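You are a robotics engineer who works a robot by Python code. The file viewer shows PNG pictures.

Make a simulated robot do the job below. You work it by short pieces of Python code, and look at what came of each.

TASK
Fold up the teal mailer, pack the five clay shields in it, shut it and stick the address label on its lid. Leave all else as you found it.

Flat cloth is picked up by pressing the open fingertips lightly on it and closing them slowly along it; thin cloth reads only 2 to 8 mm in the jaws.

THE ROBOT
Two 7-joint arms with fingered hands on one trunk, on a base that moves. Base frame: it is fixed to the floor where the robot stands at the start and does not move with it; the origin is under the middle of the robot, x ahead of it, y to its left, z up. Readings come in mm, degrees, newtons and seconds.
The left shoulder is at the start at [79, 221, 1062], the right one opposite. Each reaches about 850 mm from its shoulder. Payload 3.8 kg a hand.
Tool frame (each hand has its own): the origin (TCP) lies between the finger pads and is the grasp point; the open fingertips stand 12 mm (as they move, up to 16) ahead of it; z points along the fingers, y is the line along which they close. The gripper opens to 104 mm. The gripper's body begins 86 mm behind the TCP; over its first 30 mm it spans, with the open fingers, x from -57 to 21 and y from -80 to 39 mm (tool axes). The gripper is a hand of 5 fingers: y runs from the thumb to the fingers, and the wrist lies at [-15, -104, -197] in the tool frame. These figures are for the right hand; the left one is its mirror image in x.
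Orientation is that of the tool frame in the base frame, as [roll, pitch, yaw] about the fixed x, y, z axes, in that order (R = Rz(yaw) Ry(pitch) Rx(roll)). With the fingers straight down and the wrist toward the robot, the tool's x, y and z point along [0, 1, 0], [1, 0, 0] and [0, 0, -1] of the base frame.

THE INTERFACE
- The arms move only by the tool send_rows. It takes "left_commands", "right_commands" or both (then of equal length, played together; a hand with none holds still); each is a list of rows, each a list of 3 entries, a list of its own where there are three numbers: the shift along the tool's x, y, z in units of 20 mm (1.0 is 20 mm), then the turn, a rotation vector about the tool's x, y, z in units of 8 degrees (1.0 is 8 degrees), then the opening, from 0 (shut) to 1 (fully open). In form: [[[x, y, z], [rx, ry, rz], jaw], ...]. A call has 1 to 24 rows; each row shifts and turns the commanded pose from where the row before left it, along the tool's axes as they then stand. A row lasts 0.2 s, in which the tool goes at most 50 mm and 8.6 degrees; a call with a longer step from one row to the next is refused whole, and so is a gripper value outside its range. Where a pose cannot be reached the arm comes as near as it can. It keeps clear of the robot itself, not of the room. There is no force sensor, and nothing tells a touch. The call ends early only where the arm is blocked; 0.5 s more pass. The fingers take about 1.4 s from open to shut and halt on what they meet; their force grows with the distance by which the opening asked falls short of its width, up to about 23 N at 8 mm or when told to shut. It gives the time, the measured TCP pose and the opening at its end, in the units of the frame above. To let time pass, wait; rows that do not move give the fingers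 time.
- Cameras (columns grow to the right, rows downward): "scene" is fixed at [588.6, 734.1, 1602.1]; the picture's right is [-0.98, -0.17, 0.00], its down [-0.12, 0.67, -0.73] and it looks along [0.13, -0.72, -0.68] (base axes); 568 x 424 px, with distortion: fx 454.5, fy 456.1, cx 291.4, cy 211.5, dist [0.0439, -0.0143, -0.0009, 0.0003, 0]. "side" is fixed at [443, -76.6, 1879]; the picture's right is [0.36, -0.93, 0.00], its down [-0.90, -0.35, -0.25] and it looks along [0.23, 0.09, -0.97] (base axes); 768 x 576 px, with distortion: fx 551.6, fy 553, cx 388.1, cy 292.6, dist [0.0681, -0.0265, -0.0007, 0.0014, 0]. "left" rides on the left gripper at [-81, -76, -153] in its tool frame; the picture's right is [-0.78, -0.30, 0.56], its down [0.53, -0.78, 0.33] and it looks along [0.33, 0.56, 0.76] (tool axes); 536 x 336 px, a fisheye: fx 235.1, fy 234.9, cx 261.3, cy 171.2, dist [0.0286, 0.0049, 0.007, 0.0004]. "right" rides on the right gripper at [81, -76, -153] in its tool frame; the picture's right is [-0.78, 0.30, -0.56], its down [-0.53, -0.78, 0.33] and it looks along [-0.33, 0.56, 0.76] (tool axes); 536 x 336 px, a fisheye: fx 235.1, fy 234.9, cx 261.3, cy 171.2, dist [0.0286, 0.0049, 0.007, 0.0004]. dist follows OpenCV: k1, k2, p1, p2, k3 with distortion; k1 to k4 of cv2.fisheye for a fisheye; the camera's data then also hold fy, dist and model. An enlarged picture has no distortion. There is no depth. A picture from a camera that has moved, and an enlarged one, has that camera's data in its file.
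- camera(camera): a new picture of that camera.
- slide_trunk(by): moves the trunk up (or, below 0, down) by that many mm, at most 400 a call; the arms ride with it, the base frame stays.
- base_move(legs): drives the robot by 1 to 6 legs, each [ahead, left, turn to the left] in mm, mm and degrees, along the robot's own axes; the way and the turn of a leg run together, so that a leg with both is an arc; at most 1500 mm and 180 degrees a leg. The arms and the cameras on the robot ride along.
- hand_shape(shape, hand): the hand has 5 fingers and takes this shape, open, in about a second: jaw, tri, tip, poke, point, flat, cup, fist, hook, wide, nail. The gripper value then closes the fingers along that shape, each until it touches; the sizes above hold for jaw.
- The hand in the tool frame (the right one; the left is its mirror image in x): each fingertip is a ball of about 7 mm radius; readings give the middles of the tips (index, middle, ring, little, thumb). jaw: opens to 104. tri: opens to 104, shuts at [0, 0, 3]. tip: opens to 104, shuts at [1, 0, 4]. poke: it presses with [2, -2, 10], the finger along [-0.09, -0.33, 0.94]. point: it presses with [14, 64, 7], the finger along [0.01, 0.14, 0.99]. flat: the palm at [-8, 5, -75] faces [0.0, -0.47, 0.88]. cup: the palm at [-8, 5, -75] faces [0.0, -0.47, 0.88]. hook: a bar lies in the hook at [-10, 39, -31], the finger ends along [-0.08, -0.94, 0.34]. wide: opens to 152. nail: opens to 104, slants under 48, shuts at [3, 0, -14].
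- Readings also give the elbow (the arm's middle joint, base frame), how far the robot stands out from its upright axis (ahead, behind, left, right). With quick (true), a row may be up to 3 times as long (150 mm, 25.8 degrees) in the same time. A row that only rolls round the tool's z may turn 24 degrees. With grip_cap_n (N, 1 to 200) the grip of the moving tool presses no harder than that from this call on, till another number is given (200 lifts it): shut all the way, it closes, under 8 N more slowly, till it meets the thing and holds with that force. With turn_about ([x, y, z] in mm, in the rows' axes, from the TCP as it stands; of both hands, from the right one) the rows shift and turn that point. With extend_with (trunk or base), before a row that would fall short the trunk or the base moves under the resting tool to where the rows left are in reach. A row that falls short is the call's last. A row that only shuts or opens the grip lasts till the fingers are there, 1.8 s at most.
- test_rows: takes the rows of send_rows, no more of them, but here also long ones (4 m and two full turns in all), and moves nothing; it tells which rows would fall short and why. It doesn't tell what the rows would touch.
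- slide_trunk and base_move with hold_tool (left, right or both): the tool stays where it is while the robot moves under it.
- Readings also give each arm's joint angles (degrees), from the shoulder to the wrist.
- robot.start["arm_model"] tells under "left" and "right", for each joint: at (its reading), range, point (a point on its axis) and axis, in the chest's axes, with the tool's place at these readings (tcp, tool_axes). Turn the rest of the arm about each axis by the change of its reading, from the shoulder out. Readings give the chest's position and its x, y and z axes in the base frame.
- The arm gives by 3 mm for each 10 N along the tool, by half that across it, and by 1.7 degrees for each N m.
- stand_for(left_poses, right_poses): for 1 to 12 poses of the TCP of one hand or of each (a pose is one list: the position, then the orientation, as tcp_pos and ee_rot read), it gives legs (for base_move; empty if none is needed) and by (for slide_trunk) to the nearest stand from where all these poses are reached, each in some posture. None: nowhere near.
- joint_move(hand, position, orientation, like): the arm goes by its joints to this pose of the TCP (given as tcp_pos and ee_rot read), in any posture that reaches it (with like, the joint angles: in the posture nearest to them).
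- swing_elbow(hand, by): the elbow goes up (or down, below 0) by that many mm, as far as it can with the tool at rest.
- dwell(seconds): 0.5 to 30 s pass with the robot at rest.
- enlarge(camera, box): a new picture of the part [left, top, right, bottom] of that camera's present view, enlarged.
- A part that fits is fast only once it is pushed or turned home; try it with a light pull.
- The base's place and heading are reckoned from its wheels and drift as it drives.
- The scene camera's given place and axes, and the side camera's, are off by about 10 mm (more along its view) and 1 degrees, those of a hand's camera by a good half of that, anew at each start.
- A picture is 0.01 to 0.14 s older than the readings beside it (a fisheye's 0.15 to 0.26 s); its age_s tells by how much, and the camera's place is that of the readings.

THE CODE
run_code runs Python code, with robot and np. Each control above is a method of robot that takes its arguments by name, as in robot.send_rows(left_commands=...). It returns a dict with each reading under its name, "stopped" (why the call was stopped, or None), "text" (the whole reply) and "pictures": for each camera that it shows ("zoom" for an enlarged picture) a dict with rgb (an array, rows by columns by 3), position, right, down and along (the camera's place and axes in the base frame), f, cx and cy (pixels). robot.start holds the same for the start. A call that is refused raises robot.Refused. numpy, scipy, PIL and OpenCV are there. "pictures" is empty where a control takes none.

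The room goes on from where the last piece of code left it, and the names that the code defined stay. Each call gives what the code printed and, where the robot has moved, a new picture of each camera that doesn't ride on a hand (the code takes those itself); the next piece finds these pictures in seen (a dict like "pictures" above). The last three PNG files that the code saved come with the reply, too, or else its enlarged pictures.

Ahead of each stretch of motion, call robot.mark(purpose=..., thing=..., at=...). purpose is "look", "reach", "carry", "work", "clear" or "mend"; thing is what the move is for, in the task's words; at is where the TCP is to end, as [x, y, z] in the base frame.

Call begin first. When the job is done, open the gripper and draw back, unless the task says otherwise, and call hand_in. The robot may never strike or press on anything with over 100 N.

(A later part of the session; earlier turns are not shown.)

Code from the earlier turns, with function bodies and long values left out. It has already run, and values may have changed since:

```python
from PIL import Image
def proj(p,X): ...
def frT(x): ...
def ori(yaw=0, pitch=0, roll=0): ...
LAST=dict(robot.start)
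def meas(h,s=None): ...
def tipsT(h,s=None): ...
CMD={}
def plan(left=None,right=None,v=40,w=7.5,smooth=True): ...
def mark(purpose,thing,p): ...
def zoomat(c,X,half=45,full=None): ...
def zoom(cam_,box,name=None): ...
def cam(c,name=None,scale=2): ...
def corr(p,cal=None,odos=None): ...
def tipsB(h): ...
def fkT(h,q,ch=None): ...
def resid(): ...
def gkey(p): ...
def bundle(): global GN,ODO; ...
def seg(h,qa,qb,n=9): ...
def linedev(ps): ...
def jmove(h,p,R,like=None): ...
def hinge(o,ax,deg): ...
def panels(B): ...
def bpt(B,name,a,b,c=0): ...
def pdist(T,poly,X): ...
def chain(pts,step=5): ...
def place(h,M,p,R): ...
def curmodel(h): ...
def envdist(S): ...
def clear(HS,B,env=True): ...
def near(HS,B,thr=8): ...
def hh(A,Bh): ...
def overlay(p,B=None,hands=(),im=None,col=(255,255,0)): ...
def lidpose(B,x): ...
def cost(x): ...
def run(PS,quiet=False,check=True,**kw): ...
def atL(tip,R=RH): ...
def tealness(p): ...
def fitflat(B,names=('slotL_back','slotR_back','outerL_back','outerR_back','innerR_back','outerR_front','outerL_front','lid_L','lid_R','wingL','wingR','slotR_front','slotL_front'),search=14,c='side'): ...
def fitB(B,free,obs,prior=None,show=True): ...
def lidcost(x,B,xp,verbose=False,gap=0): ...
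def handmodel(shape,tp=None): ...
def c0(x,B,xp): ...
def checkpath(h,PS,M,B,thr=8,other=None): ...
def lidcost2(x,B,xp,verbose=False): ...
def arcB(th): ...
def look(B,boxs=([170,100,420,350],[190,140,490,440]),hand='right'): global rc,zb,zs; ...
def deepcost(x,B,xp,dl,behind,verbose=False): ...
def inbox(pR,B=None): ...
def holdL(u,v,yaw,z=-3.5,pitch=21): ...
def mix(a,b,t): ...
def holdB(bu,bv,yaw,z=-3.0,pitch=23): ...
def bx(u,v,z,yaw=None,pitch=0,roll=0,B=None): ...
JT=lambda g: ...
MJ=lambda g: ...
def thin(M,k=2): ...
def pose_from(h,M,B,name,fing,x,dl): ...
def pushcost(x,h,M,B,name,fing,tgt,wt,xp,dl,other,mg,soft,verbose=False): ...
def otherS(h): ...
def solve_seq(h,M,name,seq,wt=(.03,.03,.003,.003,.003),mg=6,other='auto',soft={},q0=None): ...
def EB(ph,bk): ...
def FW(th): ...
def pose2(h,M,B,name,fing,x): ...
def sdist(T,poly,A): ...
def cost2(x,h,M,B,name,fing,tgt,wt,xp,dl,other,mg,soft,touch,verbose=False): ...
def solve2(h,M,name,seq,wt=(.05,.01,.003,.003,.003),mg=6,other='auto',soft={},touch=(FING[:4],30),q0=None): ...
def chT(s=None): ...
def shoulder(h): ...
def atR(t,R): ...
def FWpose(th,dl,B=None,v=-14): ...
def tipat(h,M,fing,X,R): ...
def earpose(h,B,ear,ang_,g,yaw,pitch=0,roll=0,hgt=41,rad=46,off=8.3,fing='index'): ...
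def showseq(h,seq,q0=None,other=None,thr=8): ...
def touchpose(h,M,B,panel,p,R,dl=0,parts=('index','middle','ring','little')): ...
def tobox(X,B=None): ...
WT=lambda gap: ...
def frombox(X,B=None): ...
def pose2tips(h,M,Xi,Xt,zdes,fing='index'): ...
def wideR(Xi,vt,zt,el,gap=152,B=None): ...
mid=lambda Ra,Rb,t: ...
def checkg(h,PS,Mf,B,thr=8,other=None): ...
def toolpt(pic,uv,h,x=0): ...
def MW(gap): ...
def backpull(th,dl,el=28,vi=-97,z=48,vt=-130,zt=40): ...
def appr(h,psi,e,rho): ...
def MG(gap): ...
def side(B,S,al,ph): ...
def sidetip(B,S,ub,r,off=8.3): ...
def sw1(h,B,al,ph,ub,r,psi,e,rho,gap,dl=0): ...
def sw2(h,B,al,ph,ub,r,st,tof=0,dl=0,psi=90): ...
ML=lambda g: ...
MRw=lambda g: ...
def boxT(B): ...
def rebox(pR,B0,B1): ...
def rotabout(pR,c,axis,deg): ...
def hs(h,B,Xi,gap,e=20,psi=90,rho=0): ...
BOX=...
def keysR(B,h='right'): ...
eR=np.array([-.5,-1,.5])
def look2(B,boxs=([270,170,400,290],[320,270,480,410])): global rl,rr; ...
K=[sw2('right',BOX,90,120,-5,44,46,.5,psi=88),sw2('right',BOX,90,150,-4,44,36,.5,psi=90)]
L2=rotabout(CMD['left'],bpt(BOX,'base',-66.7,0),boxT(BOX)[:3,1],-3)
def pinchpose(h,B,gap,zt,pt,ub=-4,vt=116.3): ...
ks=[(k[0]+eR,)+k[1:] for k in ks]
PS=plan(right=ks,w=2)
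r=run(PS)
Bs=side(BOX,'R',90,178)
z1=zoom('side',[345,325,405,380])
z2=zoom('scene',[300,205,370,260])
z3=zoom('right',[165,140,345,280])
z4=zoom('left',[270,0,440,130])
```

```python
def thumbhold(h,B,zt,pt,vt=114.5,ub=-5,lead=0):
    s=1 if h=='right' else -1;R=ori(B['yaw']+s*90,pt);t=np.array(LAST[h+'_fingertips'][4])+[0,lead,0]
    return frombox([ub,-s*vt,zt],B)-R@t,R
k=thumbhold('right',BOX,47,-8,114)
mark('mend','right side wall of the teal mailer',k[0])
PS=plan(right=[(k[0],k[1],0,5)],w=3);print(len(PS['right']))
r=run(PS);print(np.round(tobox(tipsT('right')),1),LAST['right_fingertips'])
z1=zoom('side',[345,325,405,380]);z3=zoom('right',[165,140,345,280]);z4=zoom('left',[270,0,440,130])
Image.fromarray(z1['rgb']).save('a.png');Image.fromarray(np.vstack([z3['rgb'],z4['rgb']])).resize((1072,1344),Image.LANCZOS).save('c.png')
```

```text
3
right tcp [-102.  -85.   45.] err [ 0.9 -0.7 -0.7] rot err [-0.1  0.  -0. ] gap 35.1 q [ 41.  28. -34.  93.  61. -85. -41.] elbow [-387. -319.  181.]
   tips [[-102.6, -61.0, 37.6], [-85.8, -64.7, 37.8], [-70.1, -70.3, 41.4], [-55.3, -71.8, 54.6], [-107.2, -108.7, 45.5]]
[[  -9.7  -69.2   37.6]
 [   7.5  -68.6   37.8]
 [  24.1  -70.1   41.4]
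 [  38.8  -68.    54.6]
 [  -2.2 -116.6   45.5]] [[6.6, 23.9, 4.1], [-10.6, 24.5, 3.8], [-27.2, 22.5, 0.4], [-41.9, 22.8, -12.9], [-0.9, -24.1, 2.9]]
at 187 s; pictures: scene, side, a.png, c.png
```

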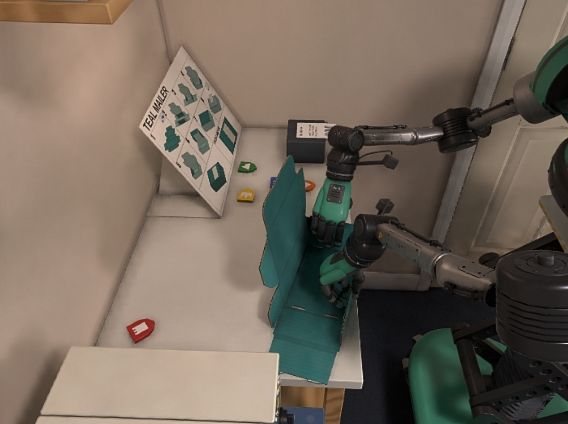

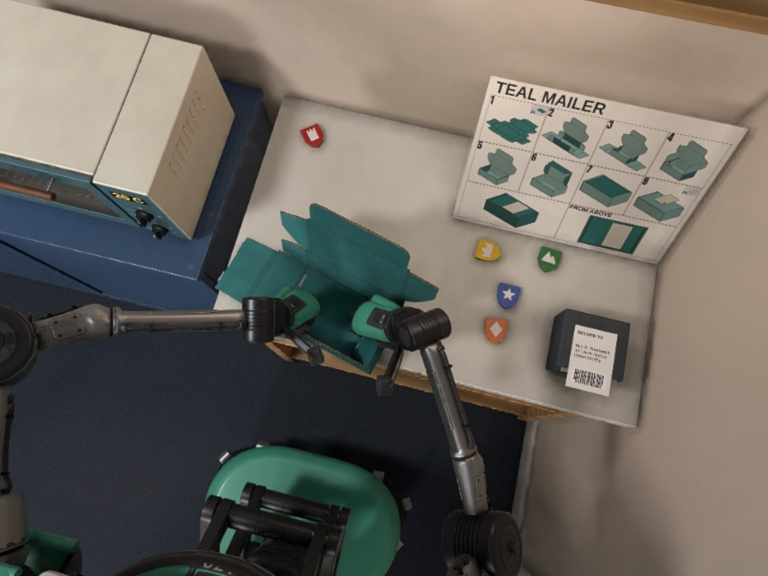

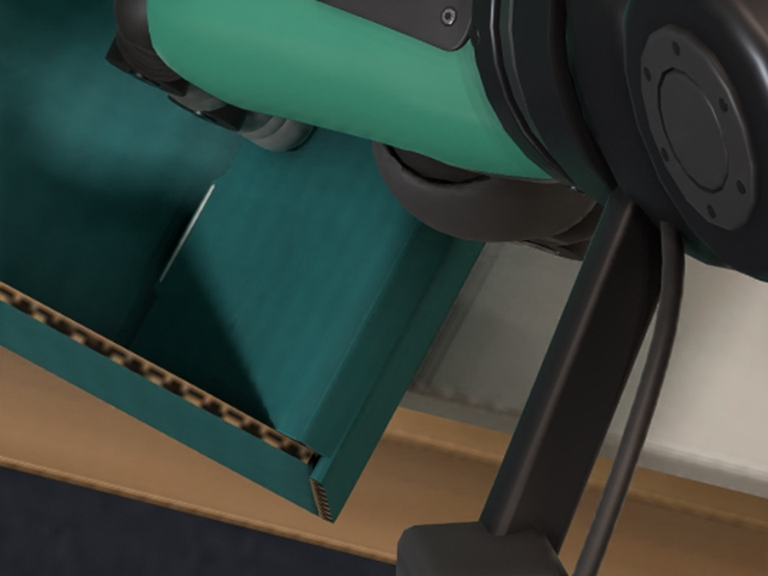

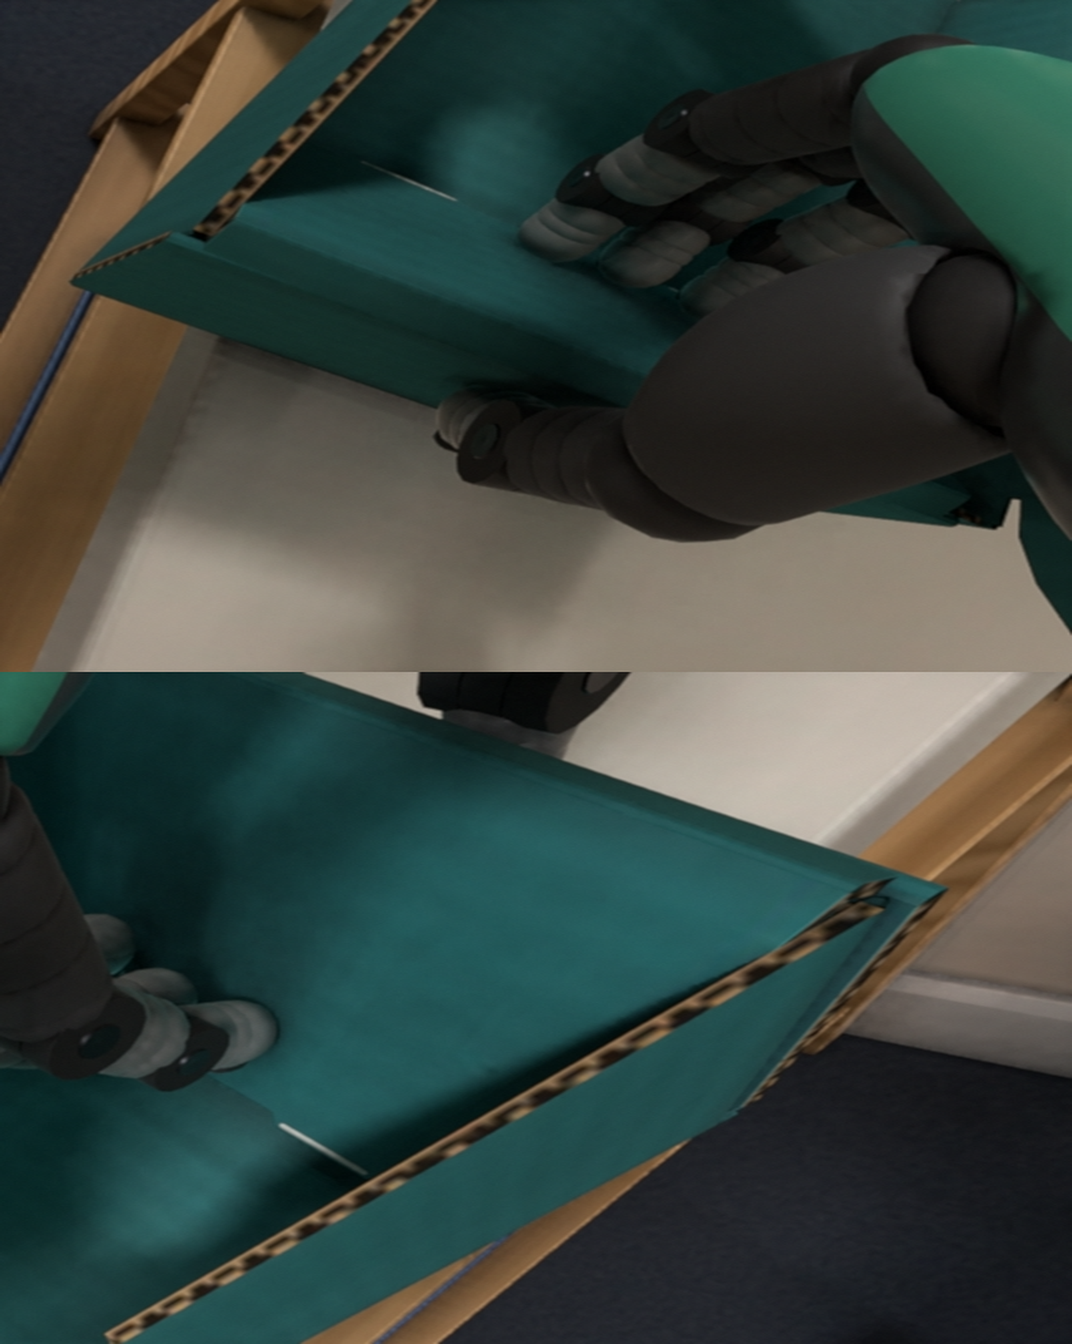

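```python
z2=zoom('scene',[298,208,330,232]);z3=zoom('right',[305,220,365,265]);z5=zoom('side',[385,285,425,315])
Image.fromarray(z2['rgb']).resize((1136,848),Image.LANCZOS).save('a.png');Image.fromarray(z3['rgb']).resize((1072,672),Image.LANCZOS).save('b.png')
zs=zoom('side',[270,190,470,390]);zb=zoom('scene',[250,145,400,345])
Bs=dict(side(BOX,'R',90,143),back=81,front=90)
Image.fromarray(overlay(zs,Bs)).save('c.png')
```

```text
at 187 s; pictures: a.png, b.png, c.png
```

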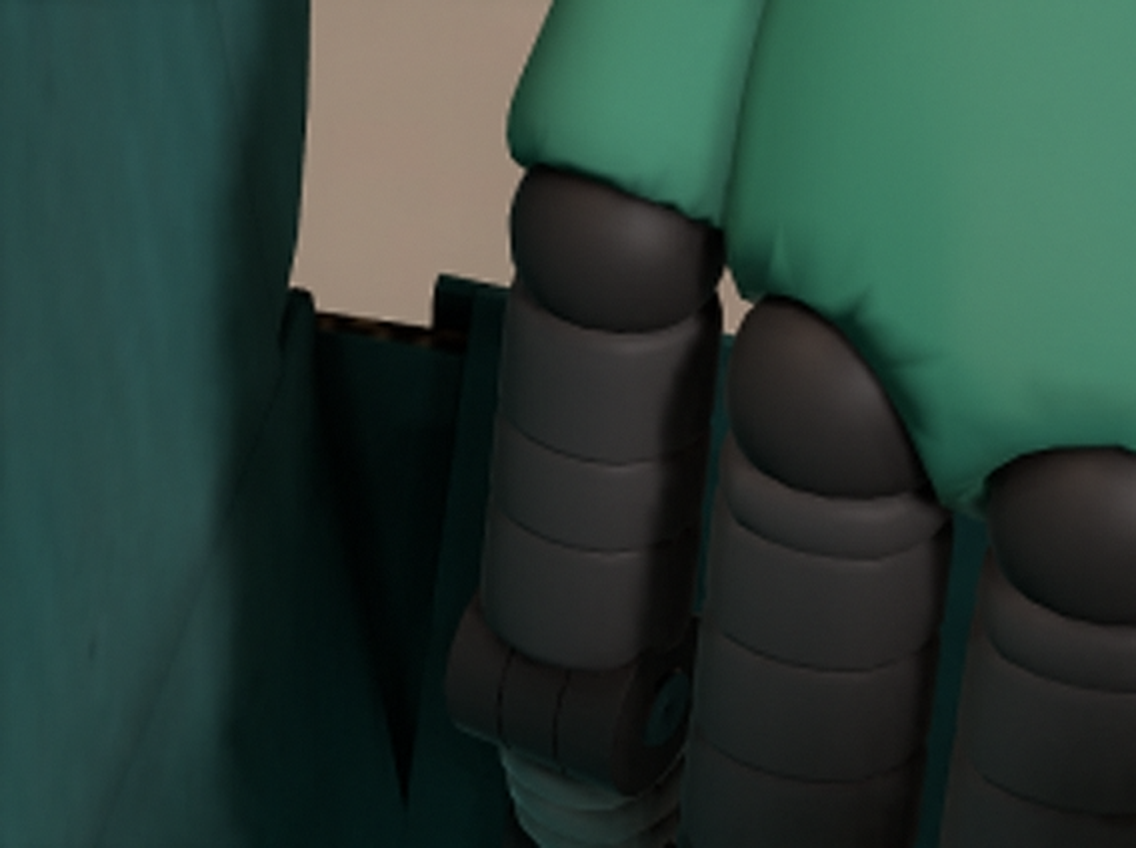

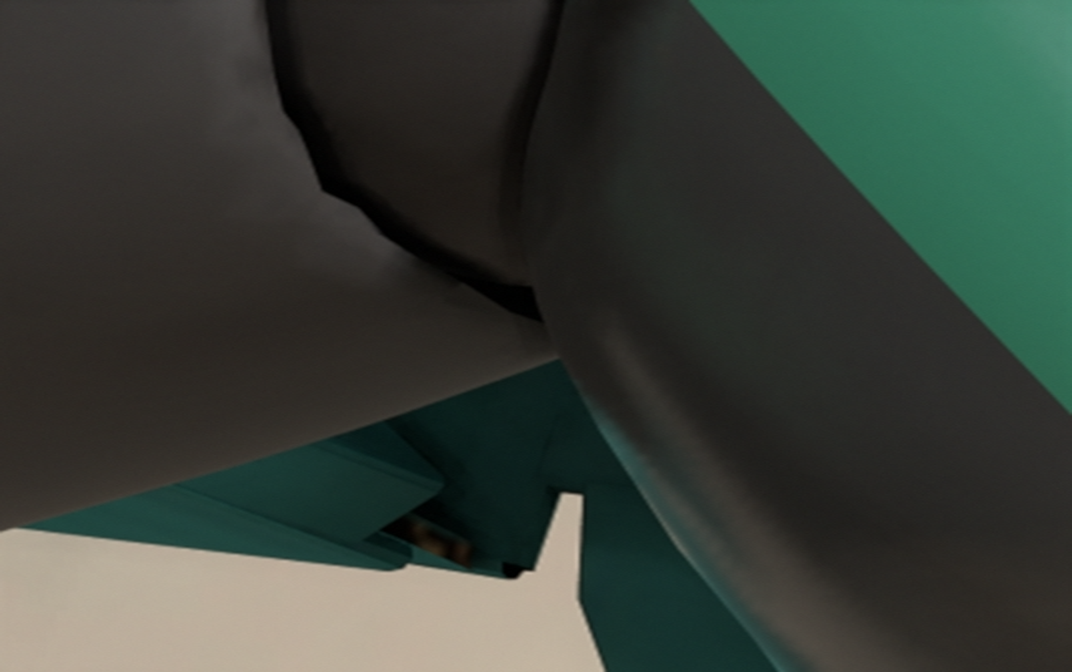

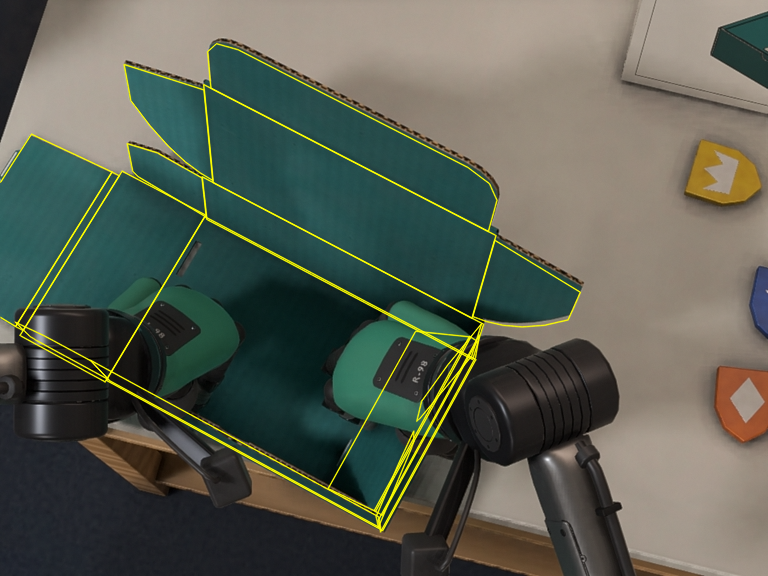

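```python
za=zoom('right',[175,172,225,210]);zl=zoom('left',[385,25,435,60]);zc=zoom('side',[358,356,382,378])
def ov2(p,B,scale=1):
    return overlay(p,B)
Image.fromarray(za['rgb']).resize((1072,672),Image.LANCZOS).save('a.png');Image.fromarray(zl['rgb']).resize((1072,672),Image.LANCZOS).save('b.png');Image.fromarray(zc['rgb']).save('c.png')
for p in(za,zl,zc):
    print([ (n,np.round(proj(corr(p),frT(bpt(Bs,*a)))[0]*(2 if p is not zc else 1))) for n,a in (('A',('outR',-68,-176.5)),('B',('spR',-64,-176.5)),('C',('spR',-64,-182.5)),('W',('front',-133.2,-106)),('O',('outR',-68,-108)))])
```

```text
[('A', array([317., 397.])), ('B', array([414., 454.])), ('C', array([505., 315.])), ('W', array([363., 380.])), ('O', array([-12., 636.]))]
[('A', array([1008.,  269.])), ('B', array([903., 210.])), ('C', array([758., 318.])), ('W', array([889., 348.])), ('O', array([ 461., 1217.]))]
[('A', array([358., 347.])), ('B', array([375., 316.])), ('C', array([331., 290.])), ('W', array([348., 331.])), ('O', array([371., 411.]))]
at 187 s; pictures: a.png, b.png, c.png
```

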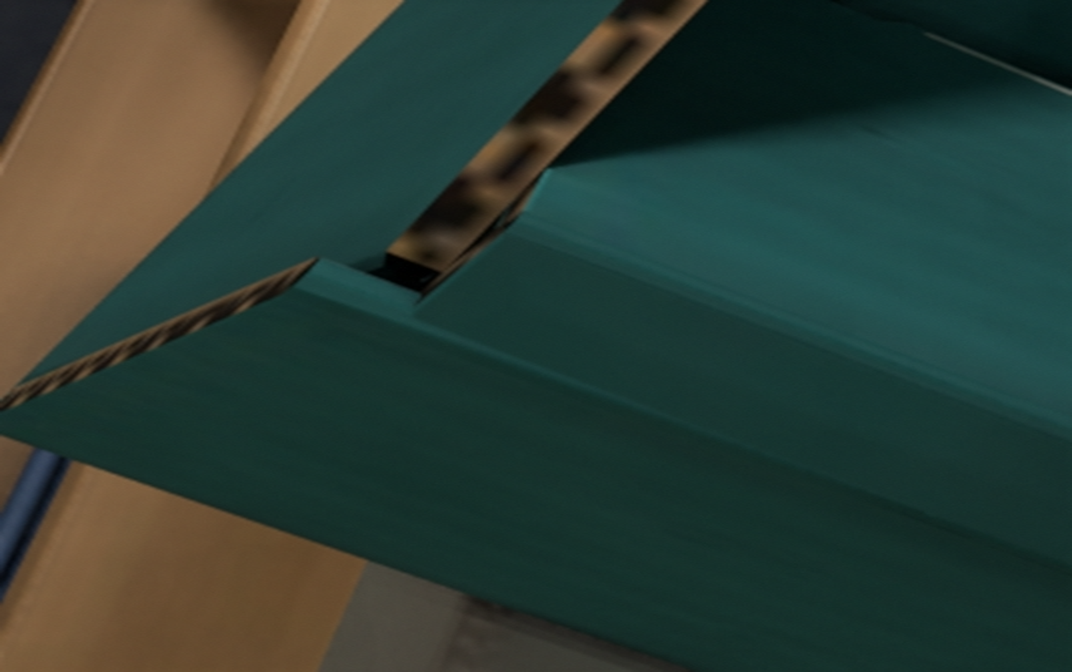

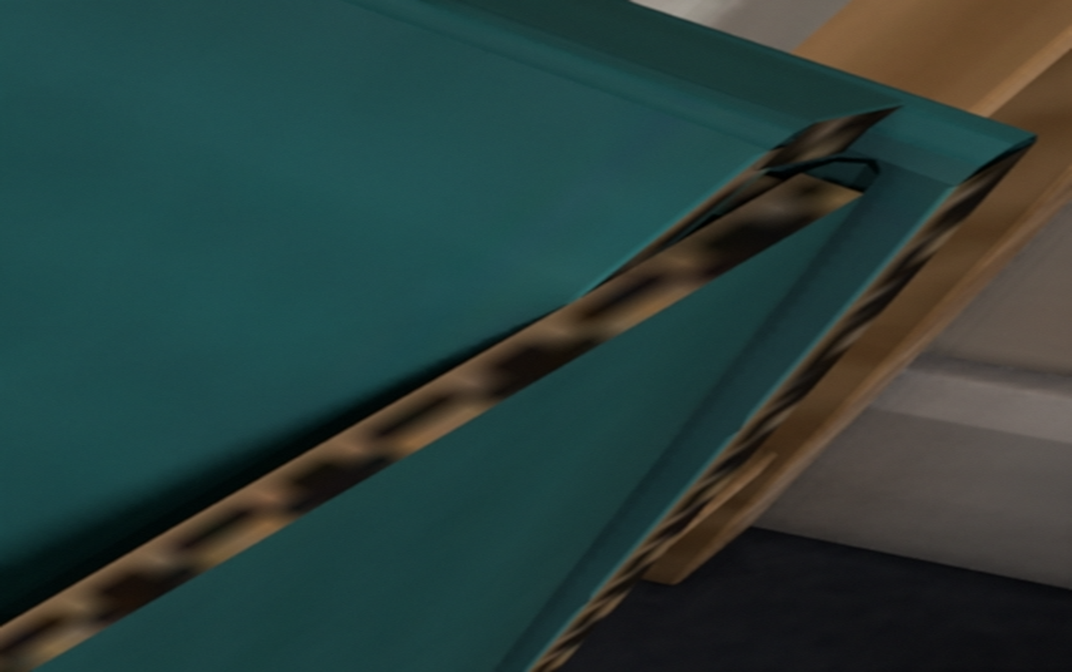

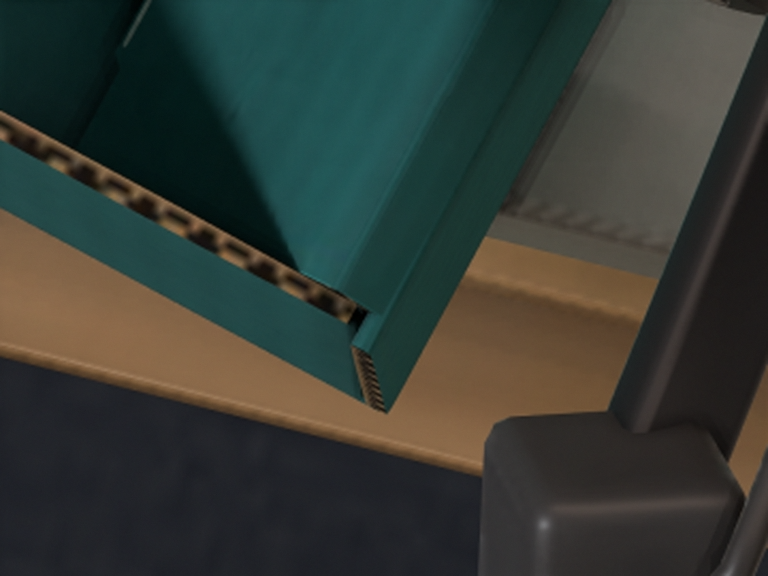

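```python
def P2(p,B,a,s): return proj(corr(p),frT(bpt(B,*a)))[0]*s
for sp in(35,45,55,65,72,85):
    B=dict(Bs,spR=sp,inR=143-sp)
    print(sp,[np.round(P2(p,B,('spR',-64,-182.5,-1),s)-P2(p,B,('spR',-64,-176.5,-1),s)) for p,s in((za,2),(zl,2),(zc,1))],'seen (105,-102) (-91,17) (-36,-22)')
for fw in(88,90,91,92,93):
    B=dict(Bs,front=fw)
    print(fw,[np.round(P2(p,B,('front',-133.2,-106,-1),s)-P2(p,B,('outR',-68,-176.5,-1),s)) for p,s in((za,2),(zl,2),(zc,1))],'seen (88,-35) (-172,55) (-17,-25)')
```

```text
35 [array([  85., -104.]), array([-42., -28.]), array([-27., -19.])] seen (105,-102) (-91,17) (-36,-22)
45 [array([  90., -119.]), array([-75.,  12.]), array([-34., -22.])] seen (105,-102) (-91,17) (-36,-22)
55 [array([  93., -131.]), array([-106.,   51.]), array([-39., -24.])] seen (105,-102) (-91,17) (-36,-22)
65 [array([  94., -138.]), array([-132.,   87.]), array([-42., -25.])] seen (105,-102) (-91,17) (-36,-22)
72 [array([  92., -140.]), array([-148.,  110.]), array([-44., -26.])] seen (105,-102) (-91,17) (-36,-22)
85 [array([  85., -139.]), array([-170.,  148.]), array([-46., -25.])] seen (105,-102) (-91,17) (-36,-22)
88 [array([-20., -88.]), array([-65., 158.]), array([-31.,   5.])] seen (88,-35) (-172,55) (-17,-25)
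90 [array([ 36., -55.]), array([-124.,  121.]), array([-21., -13.])] seen (88,-35) (-172,55) (-17,-25)
91 [array([ 64., -39.]), array([-154.,  104.]), array([-16., -22.])] seen (88,-35) (-172,55) (-17,-25)
92 [array([ 91., -23.]), array([-183.,   88.]), array([-12., -31.])] seen (88,-35) (-172,55) (-17,-25)
93 [array([119.,  -6.]), array([-213.,   71.]), array([ -7., -40.])] seen (88,-35) (-172,55) (-17,-25)
at 187 s; pictures: none, as the robot has not moved
```

```python
K=[sw2('right',BOX,90,125,-5,44,46,.5,psi=88),sw2('right',BOX,90,103,-6,44,50,.5,psi=87)]
L2=rotabout(CMD['left'],bpt(BOX,'base',-66.7,0),boxT(BOX)[:3,1],-6)
PS=plan(right=[(k[0]+eR,k[1],k[4]/152,7) for k in K],left=[(L2[0]+[0,0,.5],L2[1],0,1)],w=5)
r=run(PS);print(np.round(tobox(tipsT('right')),1))
def corner():
    global za,zl,zc
    A=frT(bpt(BOX,'outR',-64,-176.5))
    za=zoomat('right',A,22);zl=zoomat('left',A,20);zc=zoomat('side',A,12)
    Image.fromarray(za['rgb']).resize((1072,672),Image.LANCZOS).save('a.png');Image.fromarray(zl['rgb']).resize((1072,672),Image.LANCZOS).save('b.png');Image.fromarray(zc['rgb']).save('c.png')
corner()
for fw in(84,86,88,90,92):
    B=dict(Bs,front=fw)
    print(fw,[np.round(P2(p,B,('front',-133.2,-106,-1),s)-P2(p,B,('outR',-68,-176.5,-1),s)) for p,s in((za,2),(zl,2),(zc,1))])
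```

```text
left tcp [-124.3   65.8   18.3] err [0.1 0.5 0.7] rot err [ 0.3 -0.   0.2] gap 0.0 q [ 101.   28. -120.  101.   64.  -50.   64.] elbow [-287.  361.  395.]
   tips [[-126.5, 58.5, 14.4], [-121.1, 77.3, 17.0], [-113.9, 90.3, 20.0], [-104.7, 102.5, 30.0], [-135.9, 70.2, 18.6]]
right tcp [-104.9  -79.5   63.7] err [-0.4  2.4 -1. ] rot err [-0.  -0.2  0.2] gap 49.6 q [ 25.  30. -18.  98.  80. -70. -55.] elbow [-446. -334.  152.]
   tips [[-102.1, -49.0, 70.1], [-85.0, -52.8, 70.5], [-70.5, -59.7, 74.4], [-56.6, -65.7, 86.2], [-114.1, -109.2, 49.2]]
[[ -12.2  -57.5   70.1]
 [   5.3  -56.9   70.5]
 [  21.1  -60.    74.4]
 [  36.   -62.4   86.2]
 [  -8.8 -118.8   49.2]]
84 [array([-125.,  -81.]), array([ 48., 167.]), array([-51.,  41.])]
86 [array([-80., -61.]), array([  4., 141.]), array([-41.,  23.])]
88 [array([-37., -40.]), array([-40., 117.]), array([-31.,   5.])]
90 [array([  5., -19.]), array([-85.,  95.]), array([-21., -13.])]
92 [array([46.,  3.]), array([-128.,   74.]), array([-12., -31.])]
at 189 s; pictures: scene, side, a.png, b.png, c.png
```

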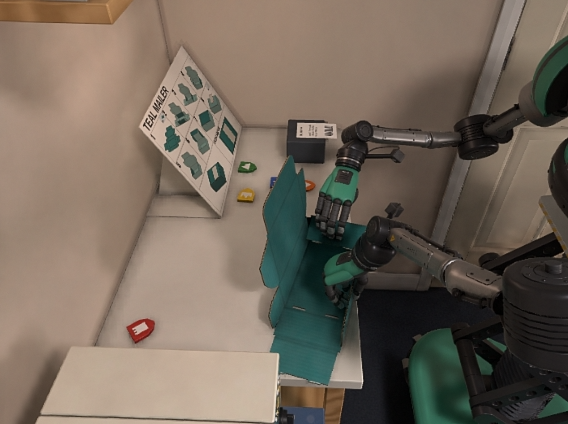

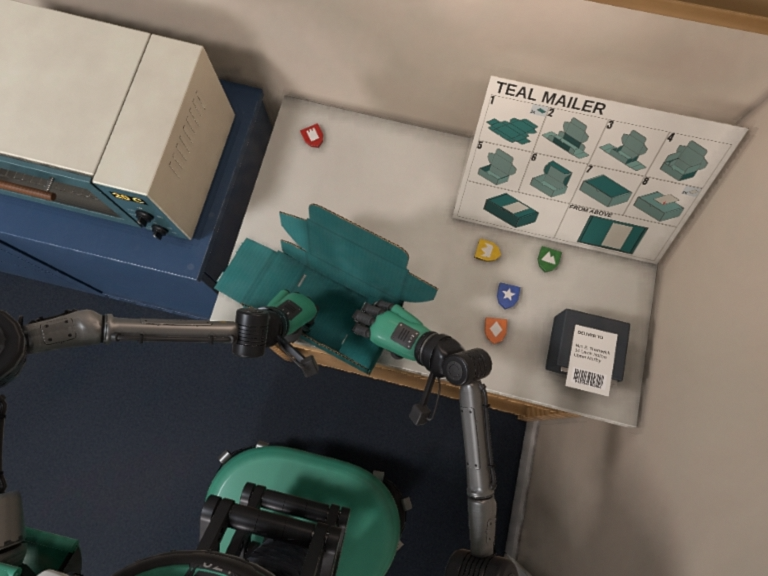

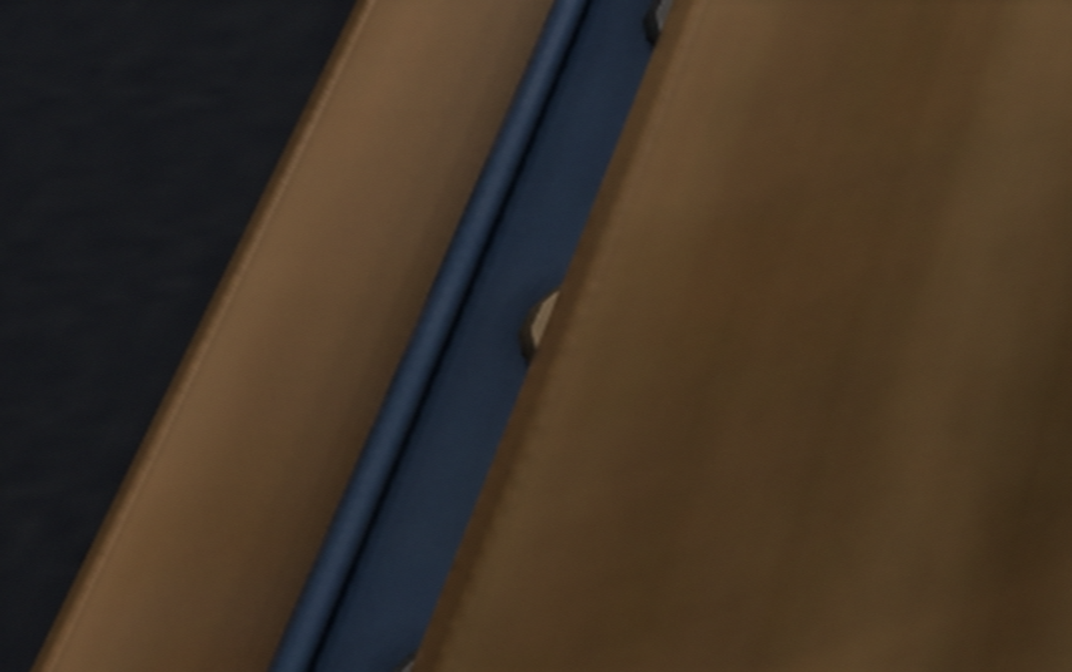

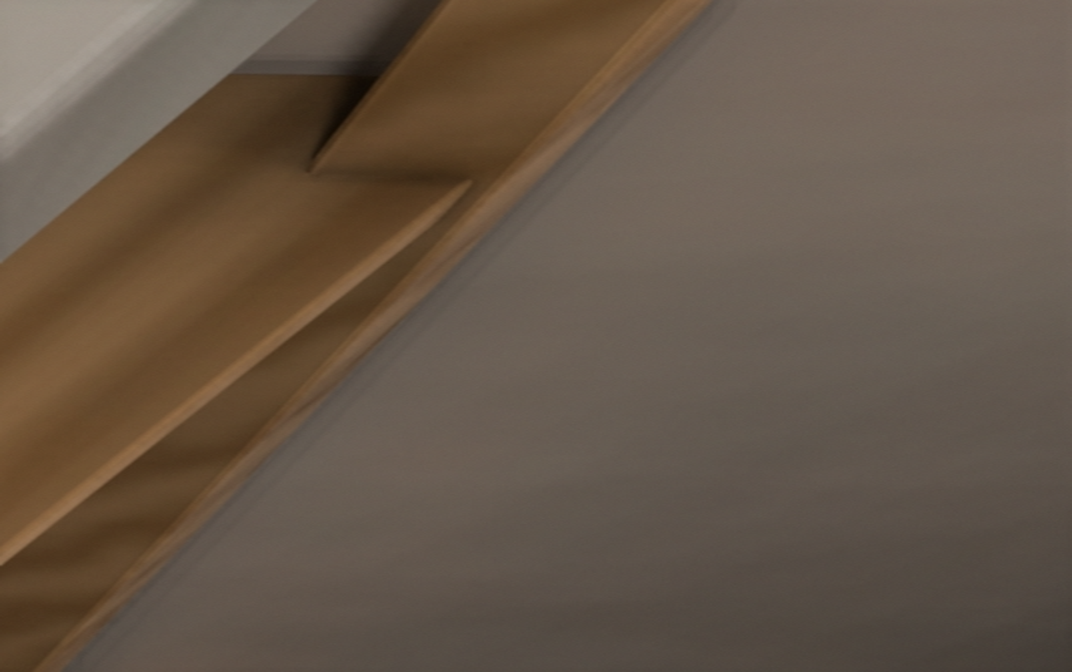

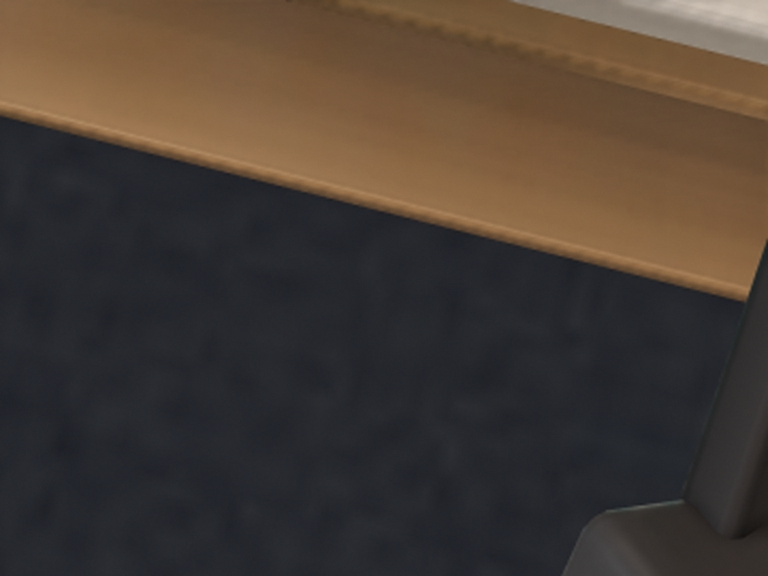

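```python
def corner(S='R',B=None):
    global za,zl,zc
    A=frT(frombox([-64,-105 if S=='R' else 105,66],B))
    za=zoomat('right',A,26);zl=zoomat('left',A,22);zc=zoomat('side',A,12)
    Image.fromarray(za['rgb']).resize((1072,672),Image.LANCZOS).save('a.png');Image.fromarray(zl['rgb']).resize((1072,672),Image.LANCZOS).save('b.png');Image.fromarray(zc['rgb']).save('c.png')
corner()
for fw in(84,86,88,90,92):
    B=dict(Bs,front=fw)
    print(fw,[np.round(P2(p,B,('front',-133.2,-106,-1),s)-P2(p,B,('outR',-68,-176.5,-1),s)) for p,s in((za,2),(zl,2),(zc,1))])
```

```text
84 [array([-162., -104.]), array([ 63., 217.]), array([-51.,  41.])]
86 [array([-104.,  -79.]), array([  5., 183.]), array([-41.,  23.])]
88 [array([-48., -52.]), array([-53., 152.]), array([-31.,   5.])]
90 [array([  7., -24.]), array([-110.,  123.]), array([-21., -13.])]
92 [array([60.,  4.]), array([-167.,   97.]), array([-12., -31.])]
at 189 s; pictures: a.png, b.png, c.png
```

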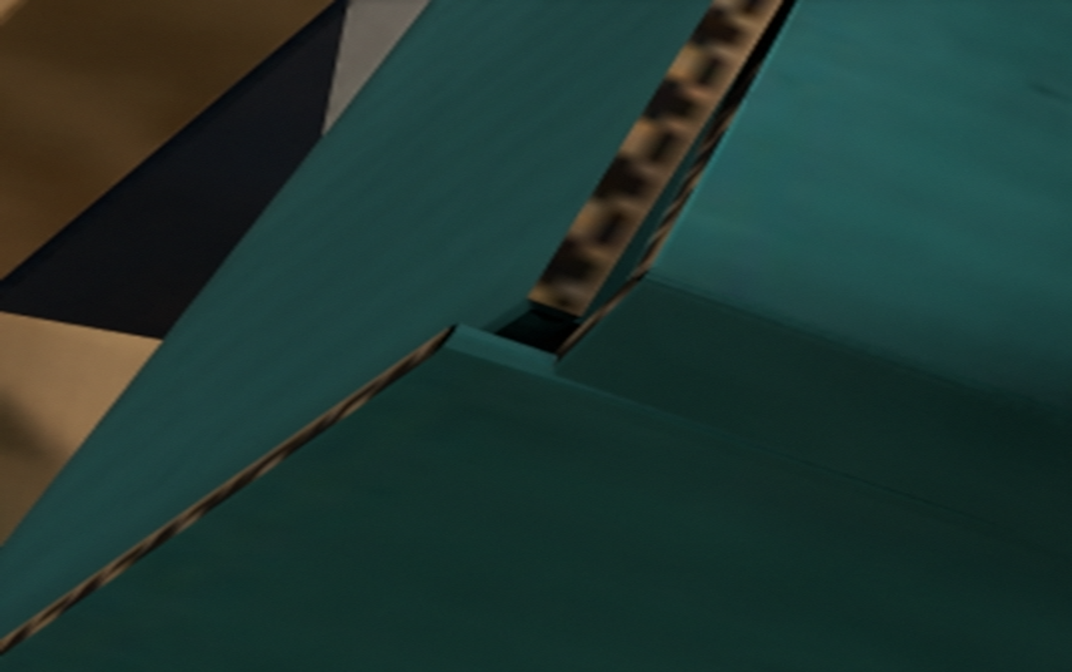

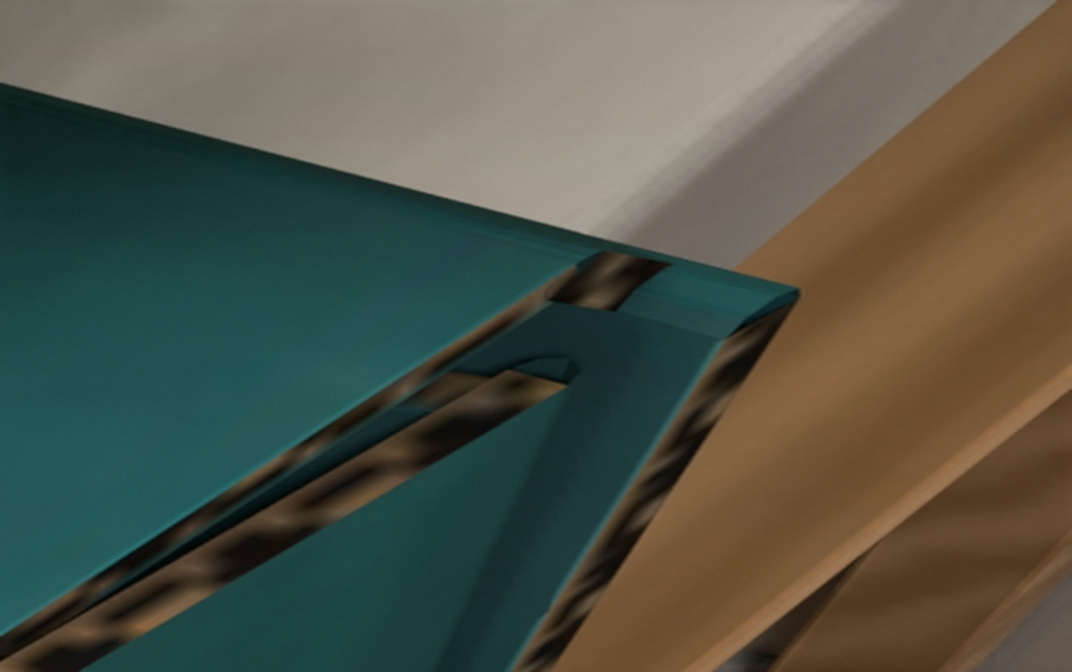

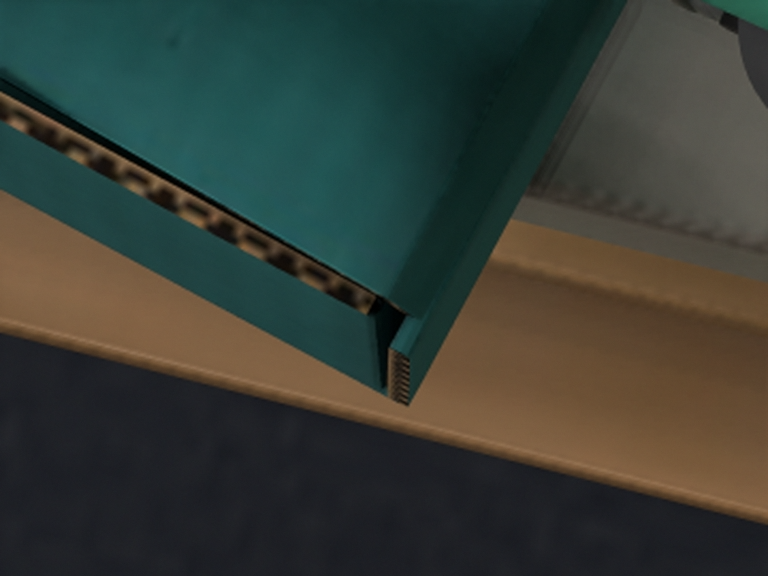

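```python
c=meas('left')[0];L2=rotabout(CMD['left'],bpt(BOX,'base',-66.7,0),boxT(BOX)[:3,1],-10)
L2=(CMD['left'][0]+0.35*(L2[0]-CMD['left'][0])+[0,0,0],L2[1])
r=run(plan(left=[(L2[0],L2[1],0,2)],w=4));print(np.round(tobox(tipsT('left')),1))
corner()
```

```text
left tcp [-124.6   66.7   19.9] err [0.8 1.2 2.2] rot err [ 0.1 -0.1  0. ] gap 0.0 q [ 100.   32. -122.  109.   43.  -50.   79.] elbow [-299.  379.  385.]
   tips [[-127.9, 58.4, 15.7], [-122.2, 77.2, 18.9], [-114.5, 91.4, 22.2], [-107.0, 104.0, 33.0], [-136.5, 71.6, 18.7]]
[[-64.   40.   15.7]
 [-63.1  59.6  18.9]
 [-59.2  75.3  22.2]
 [-55.1  89.4  33. ]
 [-75.6  50.6  18.7]]
at 190 s; pictures: scene, side, a.png, b.png, c.png
```

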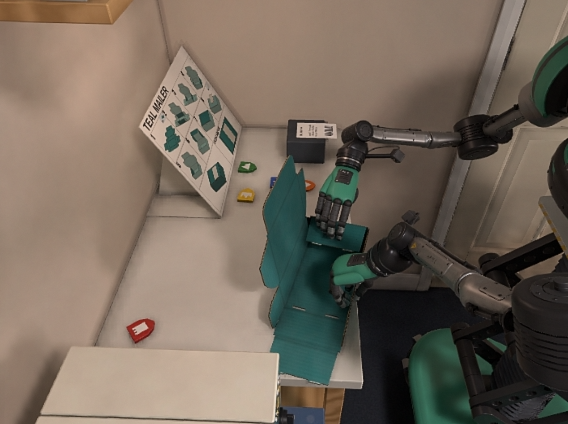

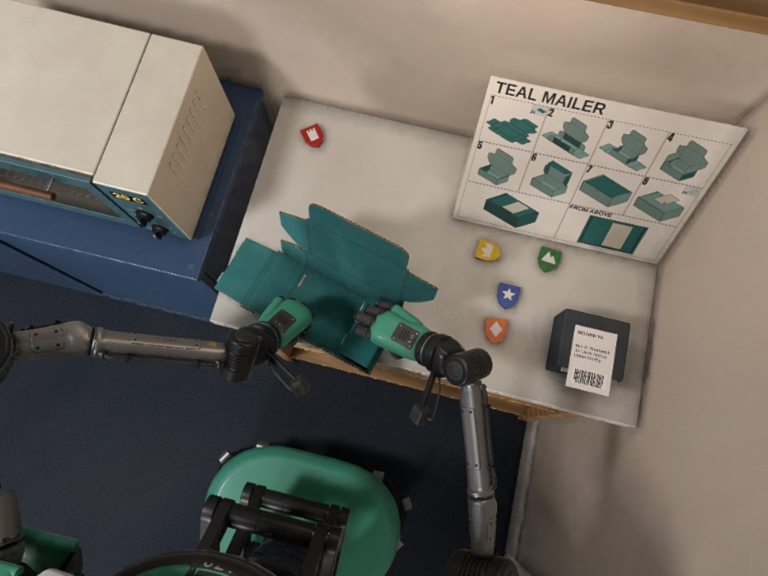

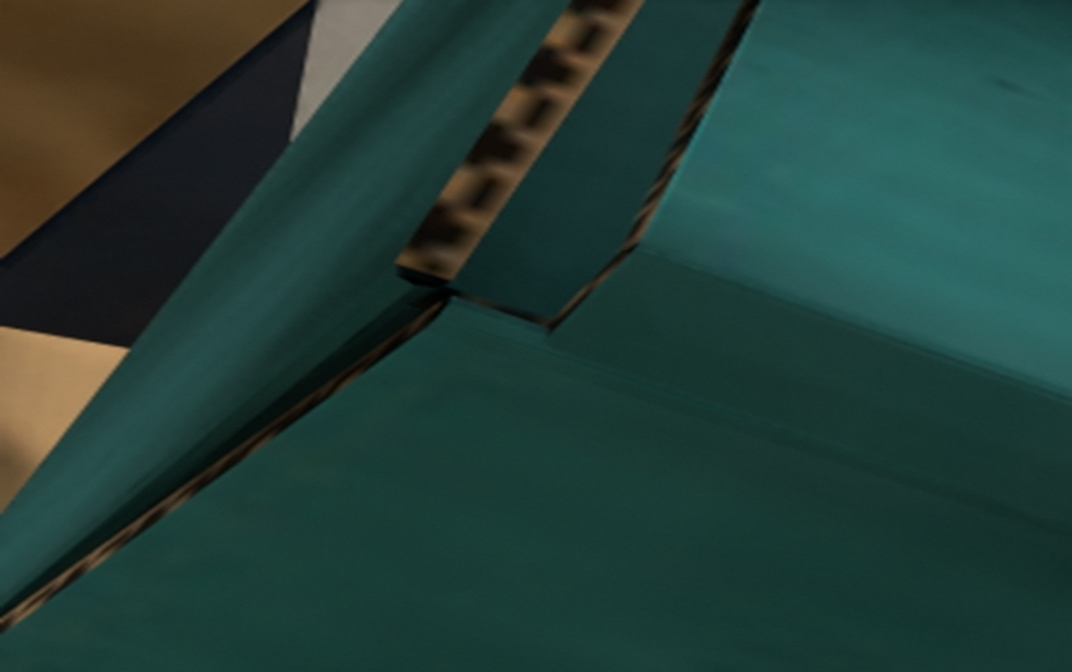

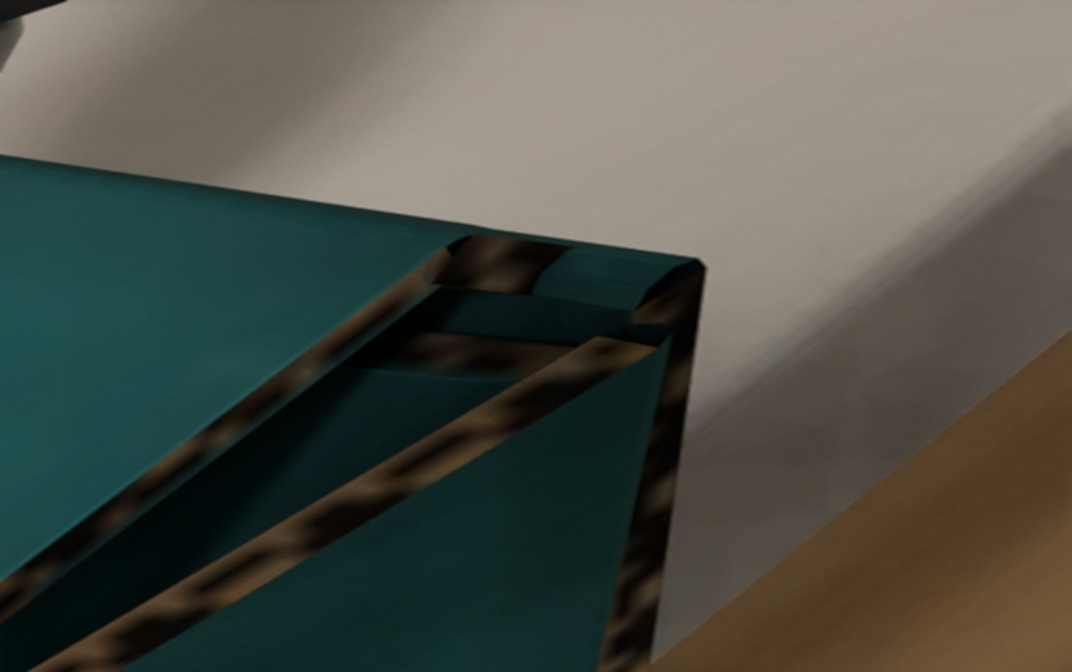

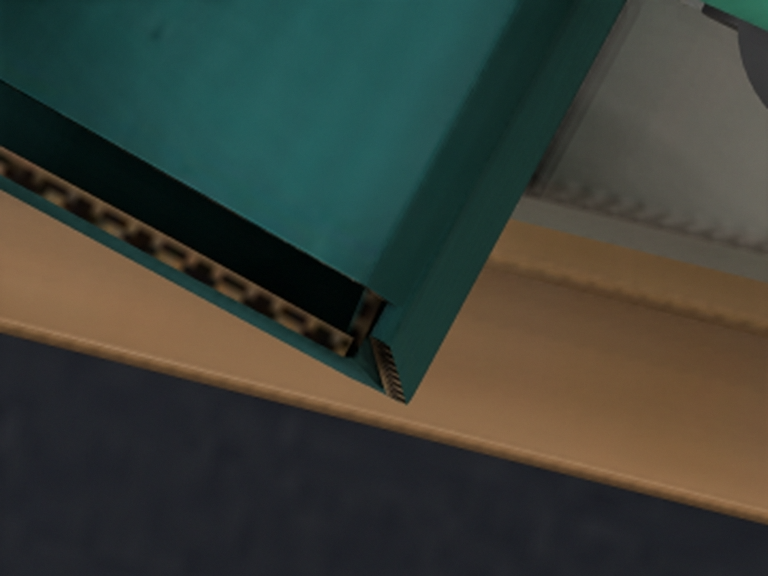

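```python
BOX['front']=86.5;BOX['back']=80
eR=np.array([0,-1.5,1])
K=[sw2('right',BOX,90,125,-5,44,46,0,psi=88),sw2('right',BOX,90,150,-4,44,38,0,psi=90),sw2('right',BOX,90,163,-4,44,34,0,psi=90)]
print([(round(k[4]),round(float(np.degrees(np.arcsin(k[1][2,1]))))) for k in K])
mark('work','right side wall of the teal mailer',K[-1][0])
PS=plan(right=[(k[0]+eR,k[1],(k[4]-d)/152,v) for k,d,v in zip(K,(0,3,8),(6,4,2))],w=4)
r=run(PS);print(np.round(tobox(tipsT('right')),1))
def look3():
    global z1,z2,z3,z4
    z1=zoom('side',[335,300,415,380]);z2=zoom('scene',[295,200,375,260]);z3=zoom('right',[165,140,345,280]);z4=zoomat('left',frT(frombox([-10,-100,35])),75)
    Image.fromarray(z1['rgb']).save('a.png');Image.fromarray(z2['rgb']).resize((852,632),Image.LANCZOS).save('b.png')
    Image.fromarray(np.vstack([z3['rgb'],z4['rgb']])).resize((804,1008),Image.LANCZOS).save('c.png')
look3()
```

```text
[(40, 7), (29, -3), (20, -7)]
right tcp [-103.1  -88.7   42.8] err [1.3 3.6 5.8] rot err [ 0.7 -0.6  0.3] gap 27.7 q [ 39.  29. -33.  94.  63. -84. -42.] elbow [-391. -323.  178.]
   tips [[-104.4, -69.4, 37.4], [-87.7, -71.0, 38.3], [-71.7, -78.5, 40.9], [-57.6, -78.9, 53.5], [-107.9, -107.4, 43.9]]
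[[  -9.3  -77.9   37.4]
 [   7.2  -75.2   38.3]
 [  24.6  -78.5   40.9]
 [  38.3  -75.4   53.5]
 [  -3.2 -115.5   43.9]]
at 193 s; pictures: scene, side, a.png, b.png, c.png
```

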